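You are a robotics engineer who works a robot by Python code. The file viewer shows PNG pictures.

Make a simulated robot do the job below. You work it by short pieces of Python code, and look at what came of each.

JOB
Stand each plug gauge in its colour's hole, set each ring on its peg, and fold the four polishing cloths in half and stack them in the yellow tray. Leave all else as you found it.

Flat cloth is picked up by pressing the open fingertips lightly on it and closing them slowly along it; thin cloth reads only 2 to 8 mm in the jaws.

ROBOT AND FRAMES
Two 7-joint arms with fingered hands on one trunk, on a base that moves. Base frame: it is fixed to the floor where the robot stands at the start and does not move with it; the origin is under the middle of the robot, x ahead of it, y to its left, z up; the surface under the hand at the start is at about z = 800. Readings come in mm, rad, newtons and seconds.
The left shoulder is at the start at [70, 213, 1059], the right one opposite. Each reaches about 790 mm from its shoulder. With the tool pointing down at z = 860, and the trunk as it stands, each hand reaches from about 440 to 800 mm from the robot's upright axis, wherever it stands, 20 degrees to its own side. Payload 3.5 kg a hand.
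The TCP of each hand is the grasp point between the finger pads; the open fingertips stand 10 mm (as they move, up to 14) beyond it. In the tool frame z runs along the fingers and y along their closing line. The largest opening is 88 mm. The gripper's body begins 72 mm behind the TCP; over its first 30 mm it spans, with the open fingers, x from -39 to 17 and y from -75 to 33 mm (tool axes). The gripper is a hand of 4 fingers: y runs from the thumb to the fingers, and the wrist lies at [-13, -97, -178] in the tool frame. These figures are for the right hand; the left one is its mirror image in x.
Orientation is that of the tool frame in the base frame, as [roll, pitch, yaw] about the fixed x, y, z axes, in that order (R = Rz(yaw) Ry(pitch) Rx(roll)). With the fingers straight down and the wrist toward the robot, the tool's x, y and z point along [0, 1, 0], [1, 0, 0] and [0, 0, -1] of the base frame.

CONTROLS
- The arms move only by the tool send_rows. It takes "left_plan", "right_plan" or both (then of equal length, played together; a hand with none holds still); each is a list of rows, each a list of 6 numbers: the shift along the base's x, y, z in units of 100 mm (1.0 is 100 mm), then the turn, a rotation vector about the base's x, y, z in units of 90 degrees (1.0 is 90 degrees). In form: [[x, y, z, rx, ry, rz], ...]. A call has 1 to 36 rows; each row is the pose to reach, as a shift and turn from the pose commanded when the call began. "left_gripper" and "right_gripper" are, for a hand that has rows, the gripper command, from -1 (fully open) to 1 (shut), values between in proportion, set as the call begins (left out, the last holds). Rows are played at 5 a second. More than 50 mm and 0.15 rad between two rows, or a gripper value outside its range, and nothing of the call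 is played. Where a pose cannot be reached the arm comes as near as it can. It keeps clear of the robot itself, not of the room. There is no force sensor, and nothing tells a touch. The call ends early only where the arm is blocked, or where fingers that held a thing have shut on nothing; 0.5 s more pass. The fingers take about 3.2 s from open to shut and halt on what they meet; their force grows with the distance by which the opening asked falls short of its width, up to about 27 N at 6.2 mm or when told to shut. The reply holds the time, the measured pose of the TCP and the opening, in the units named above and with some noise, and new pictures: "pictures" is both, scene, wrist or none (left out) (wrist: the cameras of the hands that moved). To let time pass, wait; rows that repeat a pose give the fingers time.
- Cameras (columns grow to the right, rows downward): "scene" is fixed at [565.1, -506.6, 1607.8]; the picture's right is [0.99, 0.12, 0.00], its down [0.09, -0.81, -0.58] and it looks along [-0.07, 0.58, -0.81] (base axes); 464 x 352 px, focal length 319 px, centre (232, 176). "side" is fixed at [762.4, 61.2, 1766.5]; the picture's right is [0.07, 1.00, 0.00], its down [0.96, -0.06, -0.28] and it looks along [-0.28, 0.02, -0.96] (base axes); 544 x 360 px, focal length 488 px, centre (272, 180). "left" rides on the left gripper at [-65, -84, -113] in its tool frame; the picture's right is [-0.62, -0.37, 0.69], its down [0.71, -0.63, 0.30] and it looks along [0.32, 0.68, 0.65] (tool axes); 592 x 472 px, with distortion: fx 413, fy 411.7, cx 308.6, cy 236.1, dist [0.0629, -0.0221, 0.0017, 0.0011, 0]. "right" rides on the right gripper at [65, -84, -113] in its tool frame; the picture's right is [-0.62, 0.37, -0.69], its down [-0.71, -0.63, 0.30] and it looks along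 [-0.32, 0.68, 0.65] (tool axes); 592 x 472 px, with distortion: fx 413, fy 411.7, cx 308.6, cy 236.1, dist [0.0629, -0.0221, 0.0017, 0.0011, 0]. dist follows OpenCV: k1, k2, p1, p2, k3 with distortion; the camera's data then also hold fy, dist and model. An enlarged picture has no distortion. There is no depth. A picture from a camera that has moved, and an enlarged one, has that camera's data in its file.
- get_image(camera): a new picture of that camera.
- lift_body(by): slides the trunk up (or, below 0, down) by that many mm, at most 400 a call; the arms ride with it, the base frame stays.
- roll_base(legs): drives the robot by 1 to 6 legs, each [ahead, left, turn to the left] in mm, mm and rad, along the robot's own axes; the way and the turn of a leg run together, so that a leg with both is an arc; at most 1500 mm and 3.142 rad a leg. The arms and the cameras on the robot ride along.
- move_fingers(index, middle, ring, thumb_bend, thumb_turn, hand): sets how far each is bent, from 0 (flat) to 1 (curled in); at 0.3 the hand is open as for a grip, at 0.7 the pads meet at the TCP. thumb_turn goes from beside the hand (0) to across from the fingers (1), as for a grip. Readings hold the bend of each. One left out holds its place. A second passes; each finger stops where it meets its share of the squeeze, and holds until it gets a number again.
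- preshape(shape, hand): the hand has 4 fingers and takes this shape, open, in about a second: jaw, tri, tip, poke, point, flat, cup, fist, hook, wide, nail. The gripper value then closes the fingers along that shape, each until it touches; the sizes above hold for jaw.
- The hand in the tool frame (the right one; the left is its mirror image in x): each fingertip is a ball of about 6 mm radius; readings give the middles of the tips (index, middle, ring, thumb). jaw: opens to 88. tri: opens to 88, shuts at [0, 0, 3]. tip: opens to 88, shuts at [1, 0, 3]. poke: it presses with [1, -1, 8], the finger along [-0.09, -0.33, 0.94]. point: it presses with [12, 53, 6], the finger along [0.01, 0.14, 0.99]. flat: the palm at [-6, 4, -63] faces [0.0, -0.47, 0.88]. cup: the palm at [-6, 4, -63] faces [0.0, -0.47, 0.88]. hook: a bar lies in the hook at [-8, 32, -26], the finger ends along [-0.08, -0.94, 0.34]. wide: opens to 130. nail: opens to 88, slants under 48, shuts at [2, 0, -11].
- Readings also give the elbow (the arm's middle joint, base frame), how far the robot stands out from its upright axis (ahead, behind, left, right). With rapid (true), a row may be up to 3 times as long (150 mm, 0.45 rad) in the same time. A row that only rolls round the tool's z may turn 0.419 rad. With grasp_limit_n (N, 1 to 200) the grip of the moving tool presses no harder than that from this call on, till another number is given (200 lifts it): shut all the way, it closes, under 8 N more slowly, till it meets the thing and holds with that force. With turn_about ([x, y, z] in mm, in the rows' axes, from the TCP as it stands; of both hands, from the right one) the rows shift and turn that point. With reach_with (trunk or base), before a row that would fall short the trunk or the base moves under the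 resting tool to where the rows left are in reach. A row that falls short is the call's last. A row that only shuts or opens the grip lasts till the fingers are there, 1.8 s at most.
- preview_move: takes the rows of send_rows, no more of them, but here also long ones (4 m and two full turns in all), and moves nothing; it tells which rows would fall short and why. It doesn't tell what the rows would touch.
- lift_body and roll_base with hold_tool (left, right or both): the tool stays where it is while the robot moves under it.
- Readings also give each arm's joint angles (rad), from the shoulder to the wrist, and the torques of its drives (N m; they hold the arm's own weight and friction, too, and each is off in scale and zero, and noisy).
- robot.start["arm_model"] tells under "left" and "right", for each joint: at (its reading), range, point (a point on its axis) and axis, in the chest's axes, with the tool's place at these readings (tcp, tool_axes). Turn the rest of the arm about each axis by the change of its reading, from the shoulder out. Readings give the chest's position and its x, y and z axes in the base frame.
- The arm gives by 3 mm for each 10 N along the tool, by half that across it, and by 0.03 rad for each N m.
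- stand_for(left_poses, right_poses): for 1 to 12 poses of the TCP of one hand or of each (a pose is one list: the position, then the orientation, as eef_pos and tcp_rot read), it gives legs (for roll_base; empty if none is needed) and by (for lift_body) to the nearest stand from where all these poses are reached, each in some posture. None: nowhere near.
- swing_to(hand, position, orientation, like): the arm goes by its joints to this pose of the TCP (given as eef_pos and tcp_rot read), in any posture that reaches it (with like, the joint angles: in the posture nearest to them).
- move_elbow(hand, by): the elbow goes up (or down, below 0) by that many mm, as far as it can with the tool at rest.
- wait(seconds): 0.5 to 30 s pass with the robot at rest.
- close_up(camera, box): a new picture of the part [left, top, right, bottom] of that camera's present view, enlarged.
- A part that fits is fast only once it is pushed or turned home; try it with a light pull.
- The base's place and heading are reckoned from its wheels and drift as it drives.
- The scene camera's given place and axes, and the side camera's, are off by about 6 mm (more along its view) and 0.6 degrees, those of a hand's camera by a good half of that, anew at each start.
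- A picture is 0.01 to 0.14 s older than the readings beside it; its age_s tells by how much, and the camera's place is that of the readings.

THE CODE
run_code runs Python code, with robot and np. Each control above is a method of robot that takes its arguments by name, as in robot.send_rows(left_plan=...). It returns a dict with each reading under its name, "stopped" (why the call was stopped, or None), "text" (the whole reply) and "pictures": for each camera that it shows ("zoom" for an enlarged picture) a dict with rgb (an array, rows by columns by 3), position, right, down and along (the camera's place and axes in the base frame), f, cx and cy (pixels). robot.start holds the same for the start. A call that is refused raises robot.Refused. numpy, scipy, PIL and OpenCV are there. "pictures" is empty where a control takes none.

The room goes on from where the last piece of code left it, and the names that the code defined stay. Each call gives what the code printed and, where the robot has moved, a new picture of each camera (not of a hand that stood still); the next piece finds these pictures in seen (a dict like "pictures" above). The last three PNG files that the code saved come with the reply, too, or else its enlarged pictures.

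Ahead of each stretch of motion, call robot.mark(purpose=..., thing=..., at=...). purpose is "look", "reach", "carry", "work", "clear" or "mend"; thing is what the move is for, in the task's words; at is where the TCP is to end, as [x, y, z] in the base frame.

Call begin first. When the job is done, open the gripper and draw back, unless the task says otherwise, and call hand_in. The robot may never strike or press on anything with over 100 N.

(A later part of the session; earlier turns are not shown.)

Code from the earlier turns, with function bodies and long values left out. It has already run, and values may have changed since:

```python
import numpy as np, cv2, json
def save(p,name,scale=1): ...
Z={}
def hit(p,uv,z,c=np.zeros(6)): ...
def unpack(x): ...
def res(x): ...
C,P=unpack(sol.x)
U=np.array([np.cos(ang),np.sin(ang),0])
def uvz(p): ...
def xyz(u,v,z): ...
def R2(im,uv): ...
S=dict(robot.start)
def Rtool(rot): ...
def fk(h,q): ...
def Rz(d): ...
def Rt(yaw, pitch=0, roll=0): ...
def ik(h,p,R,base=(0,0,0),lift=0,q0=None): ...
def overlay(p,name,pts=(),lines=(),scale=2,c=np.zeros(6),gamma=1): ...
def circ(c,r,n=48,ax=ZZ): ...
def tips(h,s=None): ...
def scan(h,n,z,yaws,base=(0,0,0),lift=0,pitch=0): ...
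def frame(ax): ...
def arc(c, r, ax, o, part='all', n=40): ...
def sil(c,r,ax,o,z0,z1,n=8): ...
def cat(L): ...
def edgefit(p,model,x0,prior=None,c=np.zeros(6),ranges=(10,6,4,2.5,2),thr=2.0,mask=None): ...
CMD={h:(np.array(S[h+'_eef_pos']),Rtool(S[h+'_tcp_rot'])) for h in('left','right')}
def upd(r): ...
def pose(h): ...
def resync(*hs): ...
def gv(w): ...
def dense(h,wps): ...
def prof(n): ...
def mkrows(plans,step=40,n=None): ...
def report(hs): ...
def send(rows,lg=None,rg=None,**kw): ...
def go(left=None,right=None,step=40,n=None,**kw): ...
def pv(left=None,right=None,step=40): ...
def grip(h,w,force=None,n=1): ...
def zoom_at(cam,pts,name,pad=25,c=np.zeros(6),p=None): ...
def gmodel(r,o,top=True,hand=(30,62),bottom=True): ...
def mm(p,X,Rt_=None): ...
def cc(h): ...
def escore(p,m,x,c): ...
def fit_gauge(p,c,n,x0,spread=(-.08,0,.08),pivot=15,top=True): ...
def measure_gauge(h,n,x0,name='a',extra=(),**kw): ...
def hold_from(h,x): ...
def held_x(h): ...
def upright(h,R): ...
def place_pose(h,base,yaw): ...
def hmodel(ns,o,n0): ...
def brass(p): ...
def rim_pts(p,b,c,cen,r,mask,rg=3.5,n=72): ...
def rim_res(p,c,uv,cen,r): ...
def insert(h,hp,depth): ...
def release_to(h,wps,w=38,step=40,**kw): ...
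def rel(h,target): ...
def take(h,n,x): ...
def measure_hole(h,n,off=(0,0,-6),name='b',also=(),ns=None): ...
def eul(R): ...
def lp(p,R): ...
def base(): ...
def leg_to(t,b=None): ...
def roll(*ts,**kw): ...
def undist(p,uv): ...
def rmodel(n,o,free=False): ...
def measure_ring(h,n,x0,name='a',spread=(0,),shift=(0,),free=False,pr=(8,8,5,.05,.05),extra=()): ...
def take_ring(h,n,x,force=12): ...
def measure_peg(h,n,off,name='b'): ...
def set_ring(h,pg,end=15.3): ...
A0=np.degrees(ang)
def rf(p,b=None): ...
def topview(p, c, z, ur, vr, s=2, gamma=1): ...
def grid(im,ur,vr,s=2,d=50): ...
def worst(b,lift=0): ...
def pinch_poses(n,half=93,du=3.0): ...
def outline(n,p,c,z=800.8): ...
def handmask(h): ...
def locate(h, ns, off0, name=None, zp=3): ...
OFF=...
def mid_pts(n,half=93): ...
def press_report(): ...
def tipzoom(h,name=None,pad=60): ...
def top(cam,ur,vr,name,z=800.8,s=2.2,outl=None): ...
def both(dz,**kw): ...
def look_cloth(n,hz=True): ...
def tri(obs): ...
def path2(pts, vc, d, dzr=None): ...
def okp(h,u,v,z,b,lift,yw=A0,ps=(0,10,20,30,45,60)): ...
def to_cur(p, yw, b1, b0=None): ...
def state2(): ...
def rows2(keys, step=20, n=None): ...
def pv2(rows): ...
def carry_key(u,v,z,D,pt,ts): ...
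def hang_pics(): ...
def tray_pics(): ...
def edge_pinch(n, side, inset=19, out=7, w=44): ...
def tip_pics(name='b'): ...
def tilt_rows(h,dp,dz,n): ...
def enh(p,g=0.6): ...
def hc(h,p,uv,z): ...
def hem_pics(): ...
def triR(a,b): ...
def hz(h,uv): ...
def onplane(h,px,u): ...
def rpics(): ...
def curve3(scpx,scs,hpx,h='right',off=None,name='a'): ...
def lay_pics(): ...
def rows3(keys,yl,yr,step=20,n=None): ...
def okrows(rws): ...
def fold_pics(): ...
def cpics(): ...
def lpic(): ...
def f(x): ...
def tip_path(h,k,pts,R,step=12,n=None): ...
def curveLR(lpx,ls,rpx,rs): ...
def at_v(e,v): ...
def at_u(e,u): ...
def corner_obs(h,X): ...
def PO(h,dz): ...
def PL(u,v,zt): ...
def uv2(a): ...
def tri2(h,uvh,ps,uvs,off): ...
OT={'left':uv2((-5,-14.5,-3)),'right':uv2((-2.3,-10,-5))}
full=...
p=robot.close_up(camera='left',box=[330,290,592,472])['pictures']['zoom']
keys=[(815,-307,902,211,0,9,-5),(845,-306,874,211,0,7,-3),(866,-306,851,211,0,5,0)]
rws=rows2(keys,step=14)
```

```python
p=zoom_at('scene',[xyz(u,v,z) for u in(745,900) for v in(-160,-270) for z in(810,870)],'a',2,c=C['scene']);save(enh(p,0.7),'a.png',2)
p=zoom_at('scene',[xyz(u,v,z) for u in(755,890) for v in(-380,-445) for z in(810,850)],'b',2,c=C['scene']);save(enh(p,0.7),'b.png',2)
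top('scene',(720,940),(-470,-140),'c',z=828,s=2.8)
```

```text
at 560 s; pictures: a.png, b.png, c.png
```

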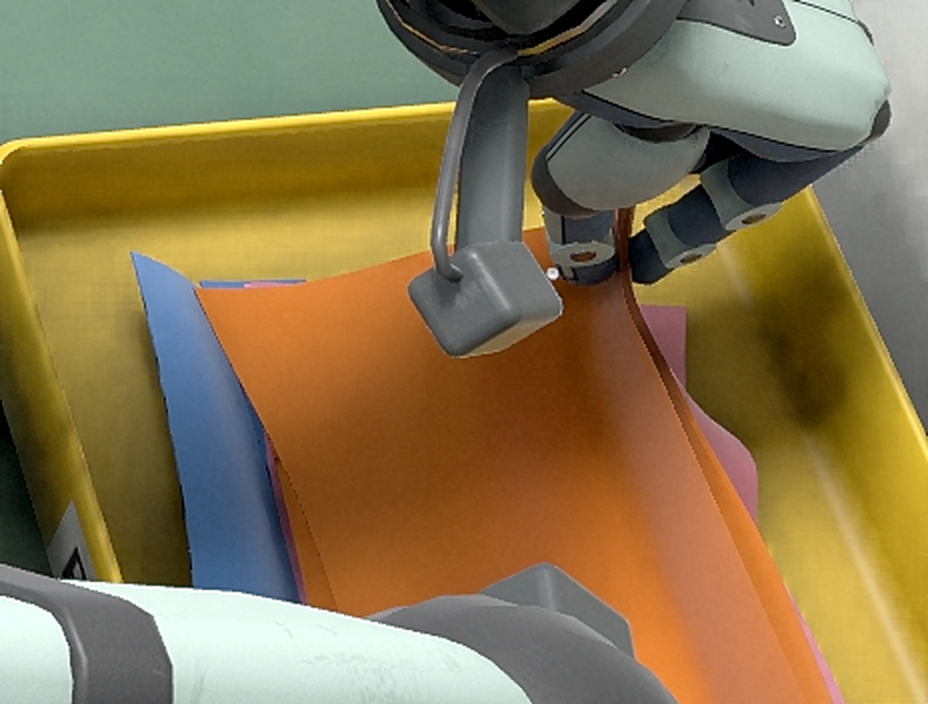

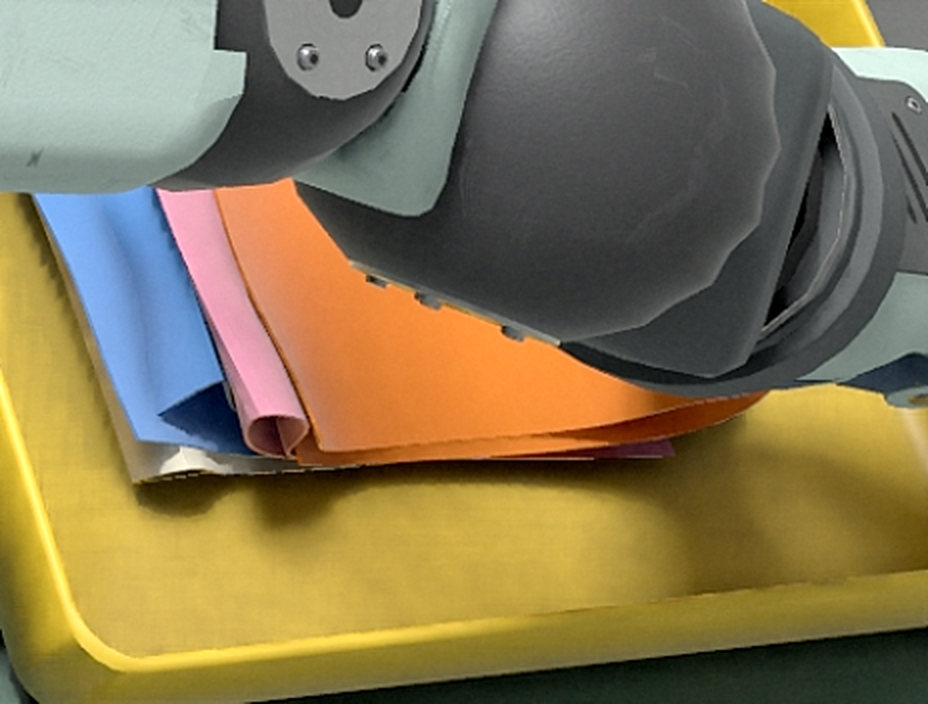

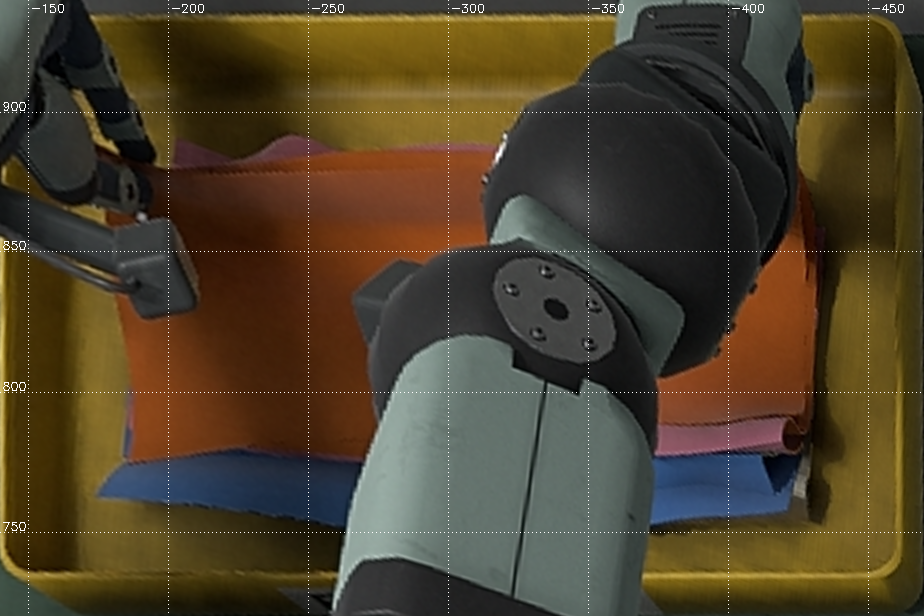

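```python
rws=rows2([(868,-306,842,211,0,5,2)],n=2)
if okrows(rws):
    send(rws)
    d=np.r_[U[:2],0]
    rows=np.array([np.r_[(d*a+[0,0,z])/100,0,0,0] for a,z in((1,0),(3,0),(5,0.5),(7,1),(8,3),(8,8),(7,18),(4,32),(0,45),(-3,52))])
    if okrows({'left':rows,'right':rows}):
        robot.mark(purpose="clear",thing="orange polishing cloth",at=list(map(float,CMD['right'][0]+rows[-1,:3]*100)))
        send({'left':rows,'right':rows},lg=32,rg=32)
        print({h:np.array(S[h+'_fingertips'])[[0,3]].tolist() for h in OFF})
        lay_pics()
```

```text
in reach
t 561.0 rows 2 stopped None
left pos [899.  -16.3 840.3] err [ 1.6  -0.96  0.3 ] rot err [-0.07 -0.21 -0.21] w 0.0 q [1.71, -0.34, 0.66, 0.4, 0.88, -0.24, -0.3]
right pos [ 935.8 -217.6  836.8] err [-0.61  0.65  0.8 ] rot err [ 0.07 -0.3   0.25] w 6.4 q [1.8, 0.18, 0.56, 0.73, 0.29, -0.35, -0.68]
in reach
t 564.1 rows 10 stopped None
left pos [893.9 -14.7 891.8] err [-0.58  1.31 -0.2 ] rot err [ 0.27 -0.14 -0.15] w 33.1 q [1.92, -0.32, 0.52, 0.64, 0.8, -0.36, -0.1]
right pos [ 933.3 -218.   888.7] err [-0.19  0.92  0.7 ] rot err [0.06 0.23 0.25] w 30.0 q [1.91, 0.18, 0.56, 0.76, 0.34, -0.43, -0.67]
{'right': [[0.8, 22.2, 4.2], [-0.8, -23.5, 3.4]], 'left': [[0.1, 22.0, 3.6], [-0.5, -23.1, 1.9]]}
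at 564 s; pictures: scene, right, left, side, a.png, b.png
```

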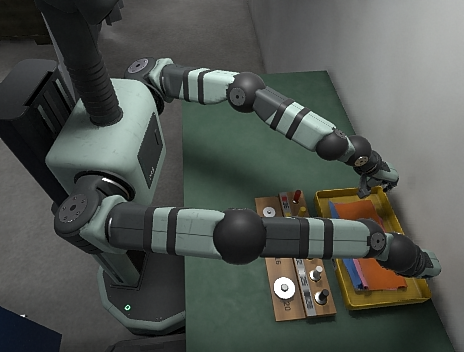

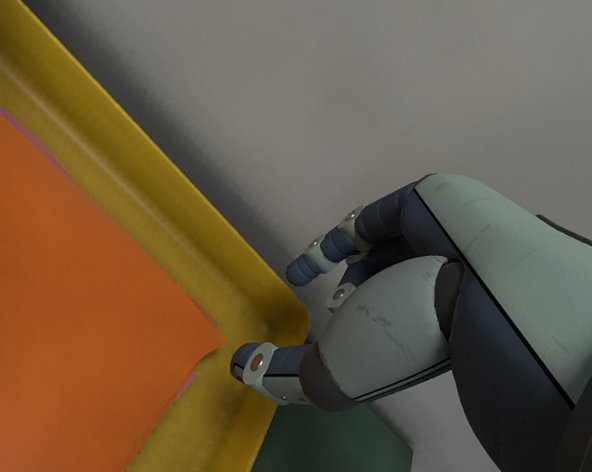

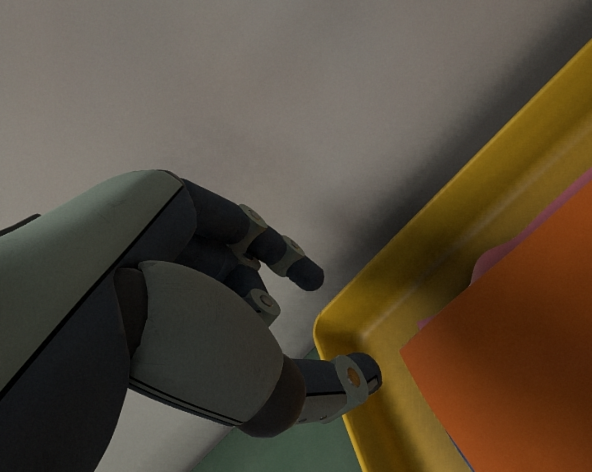

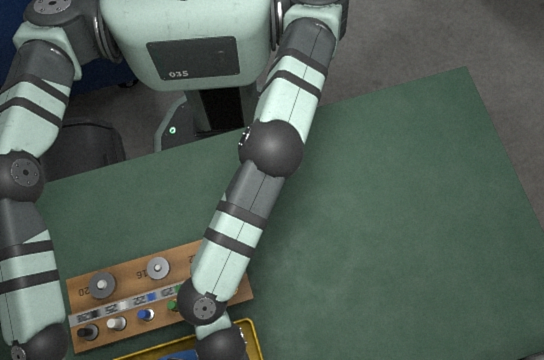

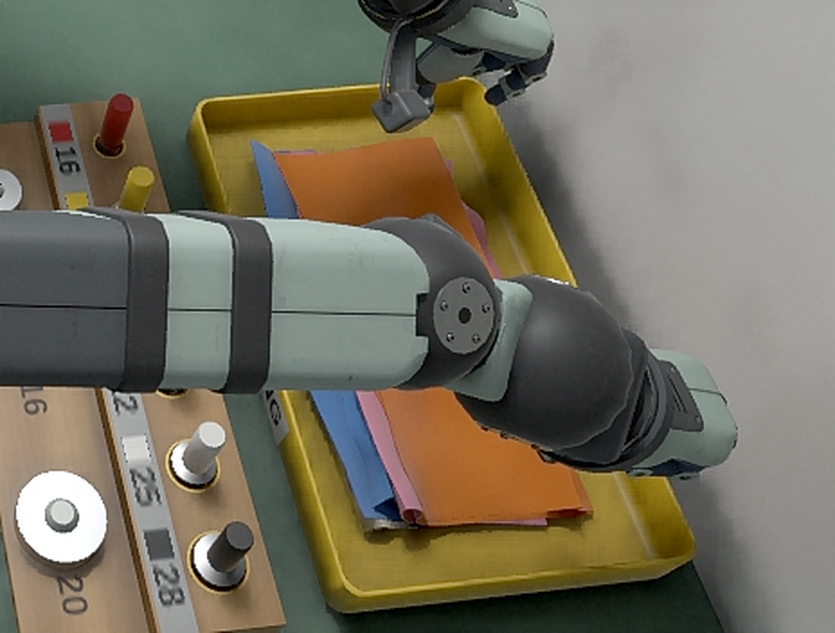

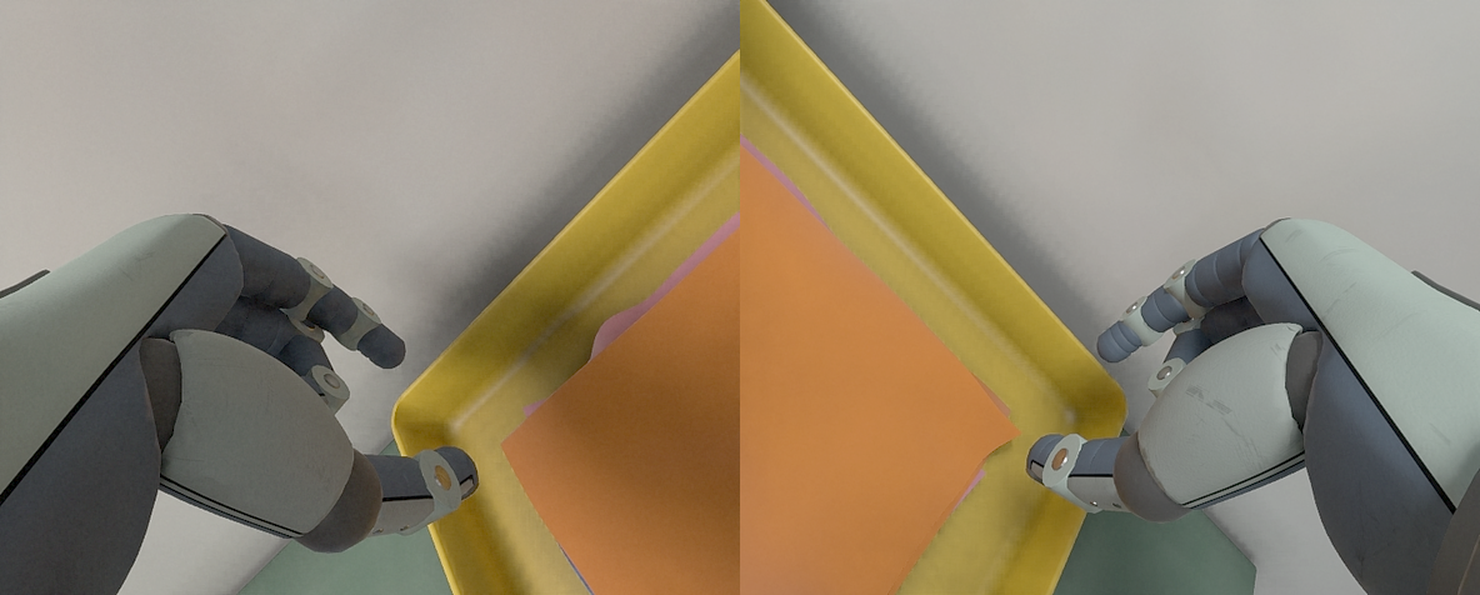

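```python
resync()
def W(h,u,v,z): return xyz(u,v,z)+OT[h]
pl={'left':[(W('left',835,-185,960),Rt(A0-3,14)),(W('left',720,-90,1000),Rt(A0-8,20)),(W('left',610,40,1000),Rt(0,20))],
    'right':[(W('right',830,-400,955),Rt(A0-3,14)),(W('right',710,-340,1000),Rt(A0-3,20)),(W('right',575,-220,1000),Rt(A0-3,20))]}
rws=mkrows(pl,step=40)
if okrows(rws):
    robot.mark(purpose="clear",thing="orange polishing cloth",at=list(map(float,pl['right'][-1][0])))
    send(rws,lg=88,rg=88)
    p=zoom_at('scene',[xyz(u,v,z) for u in(725,935) for v in(-145,-465) for z in(800,850)],'a',4,c=C['scene']);save(enh(p,0.7),'a.png',2)
    top('scene',(720,940),(-470,-140),'b',z=828,s=2.8)
    p=zoom_at('scene',[xyz(u,v,z) for u in(540,710) for v in(-130,-475) for z in(800,880)],'c',4,c=C['scene']);save(enh(p,0.7),'c.png',2)
```

```text
left hand would fall short: row 11, 12, 13 (row 11: joint 4 at its end (1 is at the shoulder); short by 30.0 mm and 0.017 rad; the last pose is in reach with the trunk moved by -100.0 mm; with reach_with the robot looks for a place from which the rows are in reach)
left fingertips at the last pose, as now bent (base frame): [[606.0, 159.0, 1002.0], [568.0, 166.0, 1033.0], [563.0, 180.0, 1038.0], [
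at 564 s; pictures: scene, side
```

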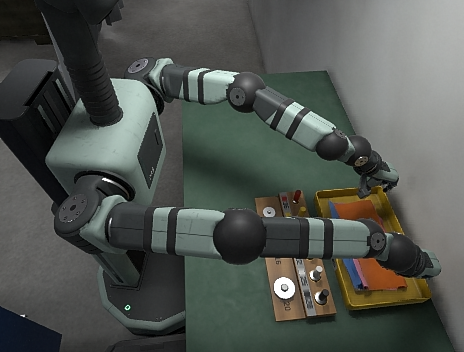

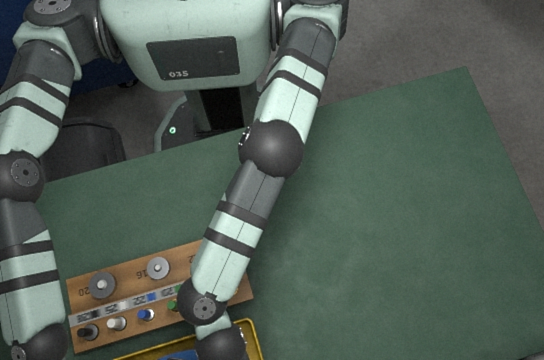

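```python
done=False
for ul,ur,pt in((670,600,10),(690,620,10),(700,640,8)):
    pl={'left':[(W('left',835,-185,955),Rt(A0-3,12)),(W('left',750,-90,985),Rt(A0-8,12)),(W('left',ul,40,985),Rt(0,pt))],
        'right':[(W('right',830,-400,955),Rt(A0-3,12)),(W('right',715,-340,990),Rt(A0-3,12)),(W('right',ur,-215,990),Rt(A0-3,pt))]}
    rws=mkrows(pl,step=40)
    if okrows(rws): done=True;print(ul,ur,pt);break
if done:
    robot.mark(purpose="clear",thing="orange polishing cloth",at=list(map(float,pl['right'][-1][0])))
    send(rws,lg=88,rg=88)
    p=zoom_at('scene',[xyz(u,v,z) for u in(725,935) for v in(-145,-465) for z in(800,850)],'a',4,c=C['scene']);save(enh(p,0.7),'a.png',2)
    top('scene',(720,940),(-470,-140),'b',z=828,s=2.8)
    p=zoom_at('scene',[xyz(u,v,z) for u in(540,710) for v in(-130,-475) for z in(800,880)],'c',4,c=C['scene']);save(enh(p,0.7),'c.png',2)
```

```text
in reach
670 600 10
t 567.7 rows 12 stopped None
left pos [643.2 173.6 981.6] err [ 0.62  0.5  -0.4 ] rot err [-0.17  0.17 -0.05] w 80.6 q [2.8, 0.77, 0.69, 2.37, 0.94, 0.18, -0.17]
right pos [633.  -85.8 985.6] err [0.18 0.3  0.6 ] rot err [-0.25 -0.22 -0.41] w 76.8 q [2.71, 0.24, 0.94, 2.27, 0.85, 0.12, 0.21]
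at 569 s; pictures: scene, right, left, side, a.png, b.png, c.png
```

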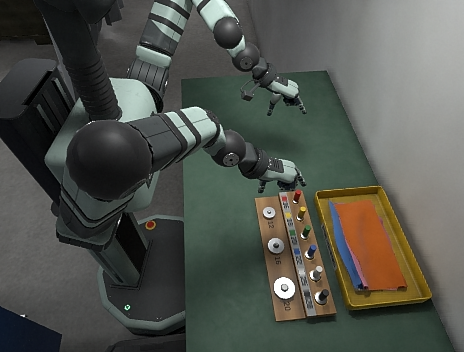

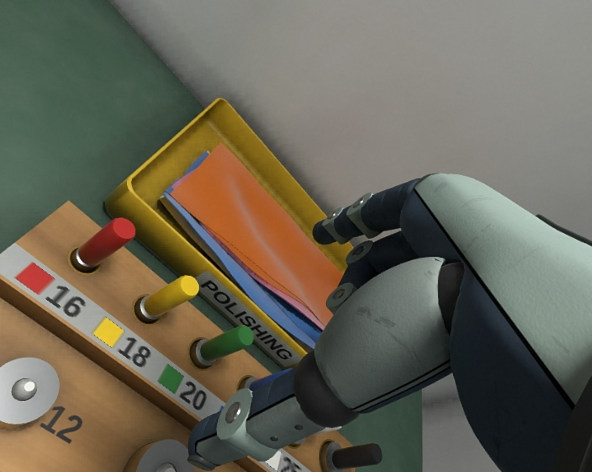

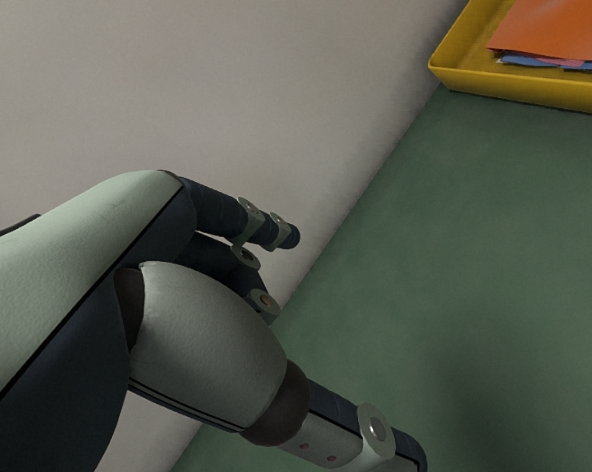

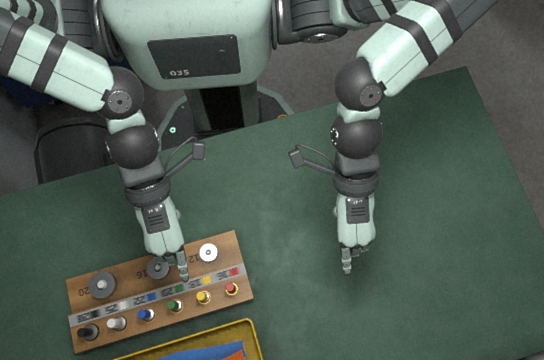

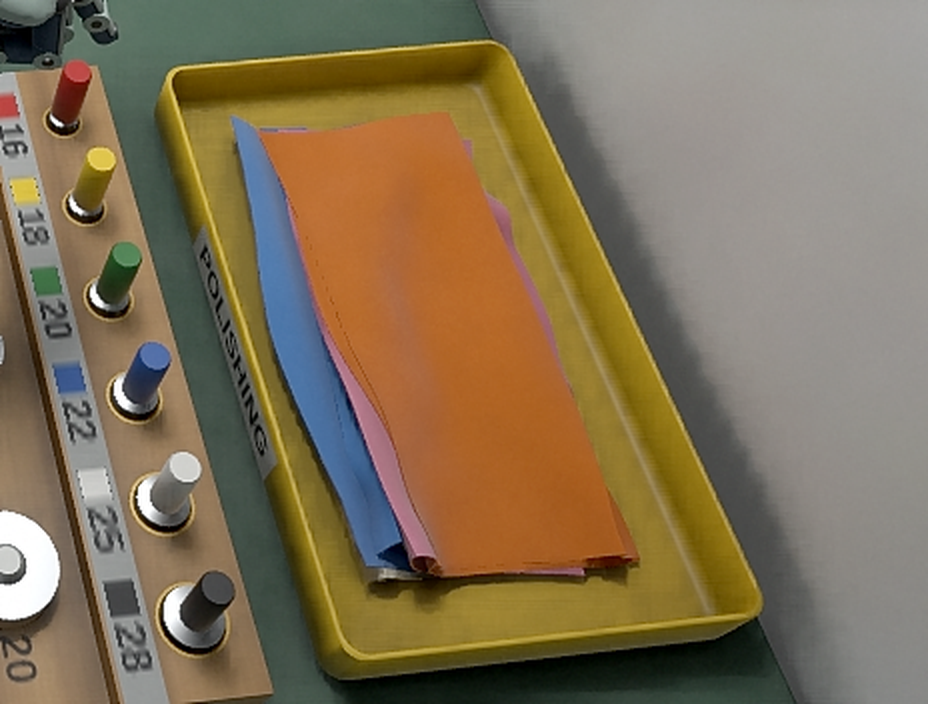

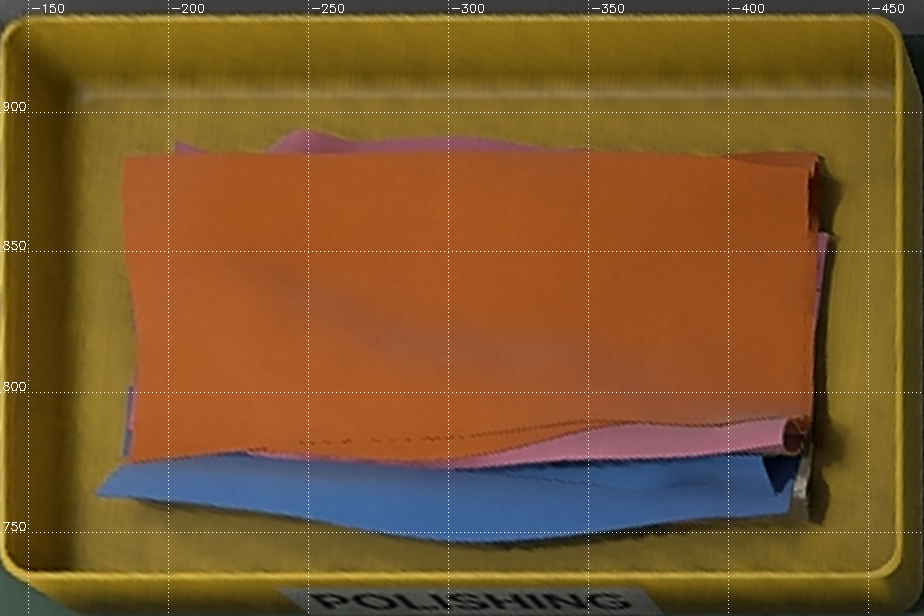

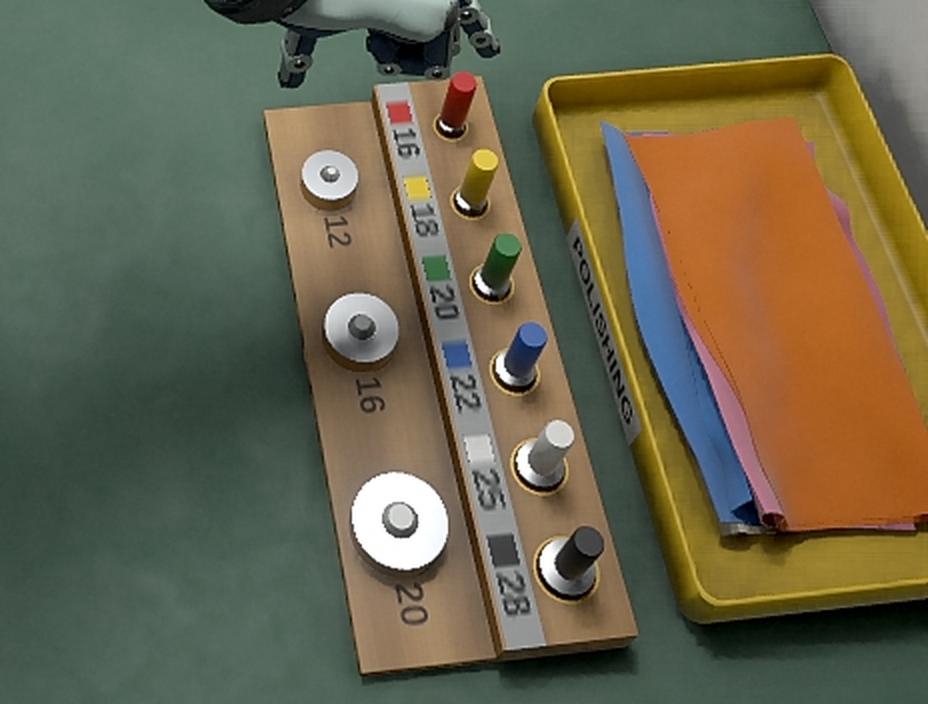

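```python
p=robot.close_up(camera='left',box=[470,0,592,95])['pictures']['zoom'];Z['left']=p;a=enh(p,0.6)
p=robot.close_up(camera='right',box=[130,130,370,360])['pictures']['zoom'];Z['right']=p;b=enh(p,0.6)
save(np.hstack([a,b]),'a.png',1.3)
p=zoom_at('scene',[xyz(u,v,z) for u in(750,895) for v in(-395,-440) for z in(805,840)],'b',2,c=C['scene']);save(enh(p,0.7),'b.png',2)
s0=robot.start['pictures'];n={c:robot.get_image(camera=c)['pictures'][c]['rgb'] for c in('scene','side')}
save(np.vstack([np.hstack([s0['scene']['rgb'],s0['side']['rgb'][:352]]),np.hstack([n['scene'],n['side'][:352]])]),'c.png',1.4)
```

```text
at 573 s; pictures: a.png, b.png, c.png
```

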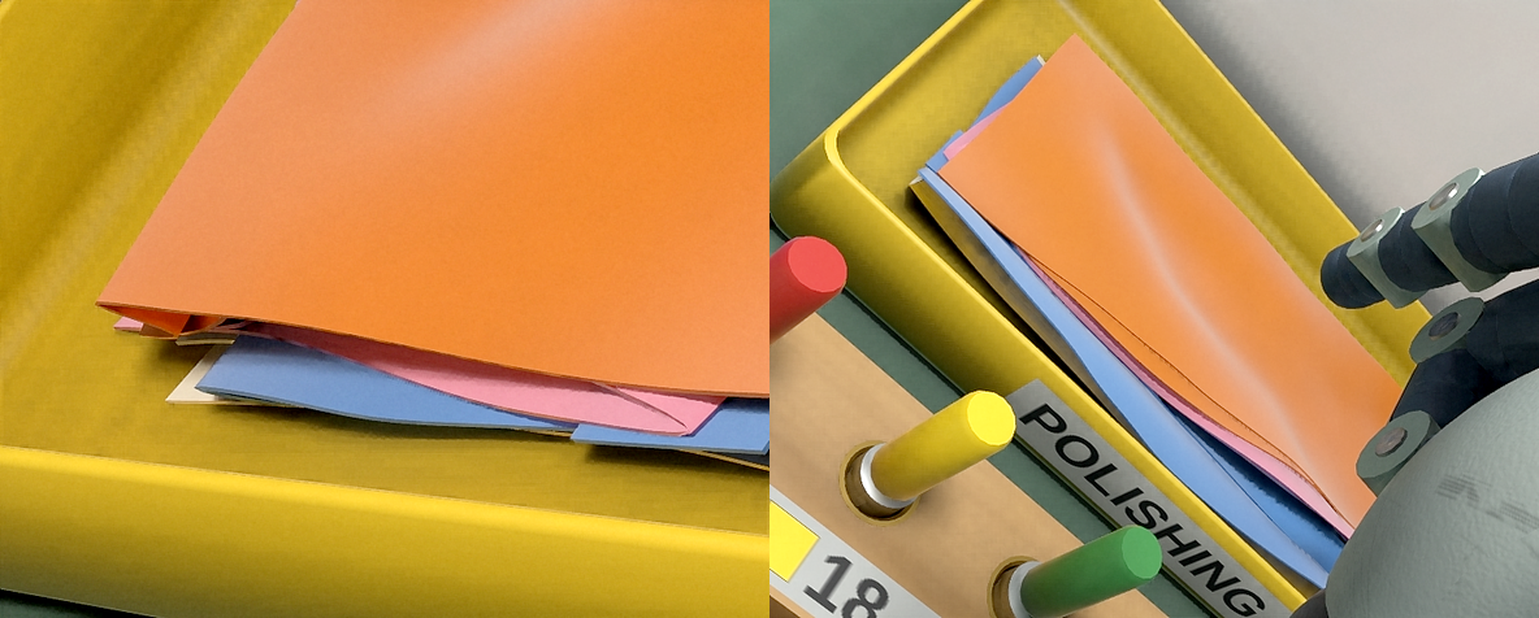

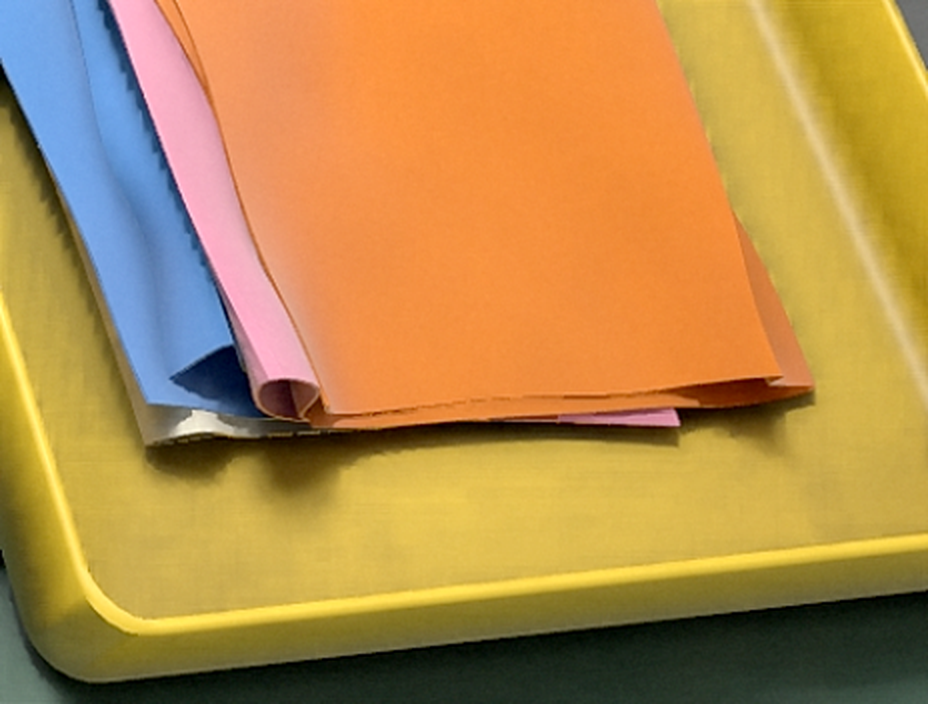

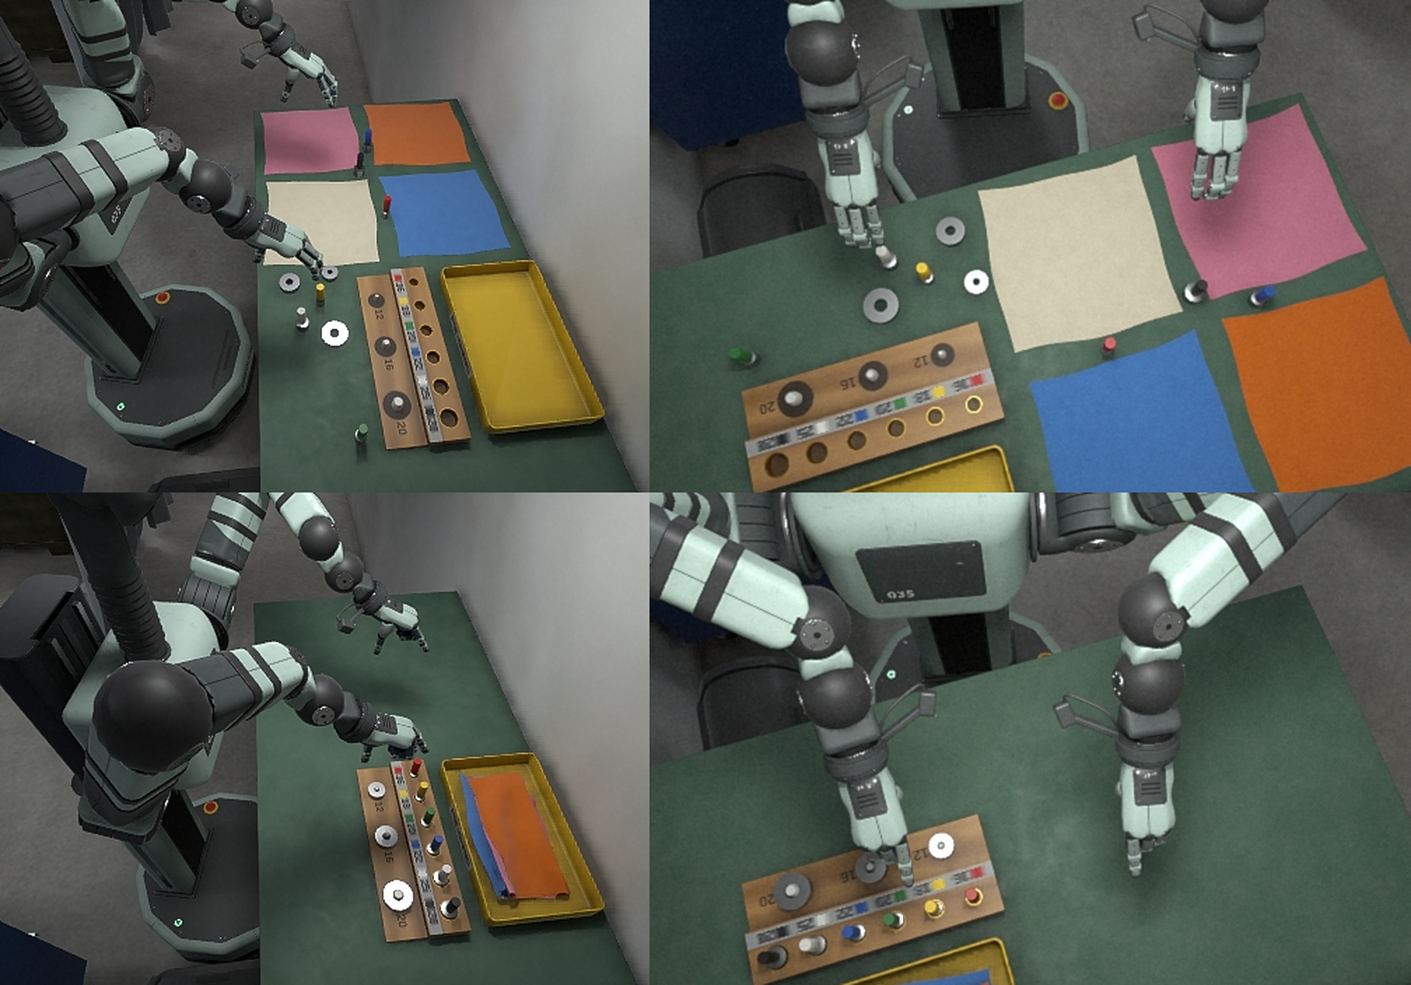

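Request:
hand_in()

```text
Handed in.
```

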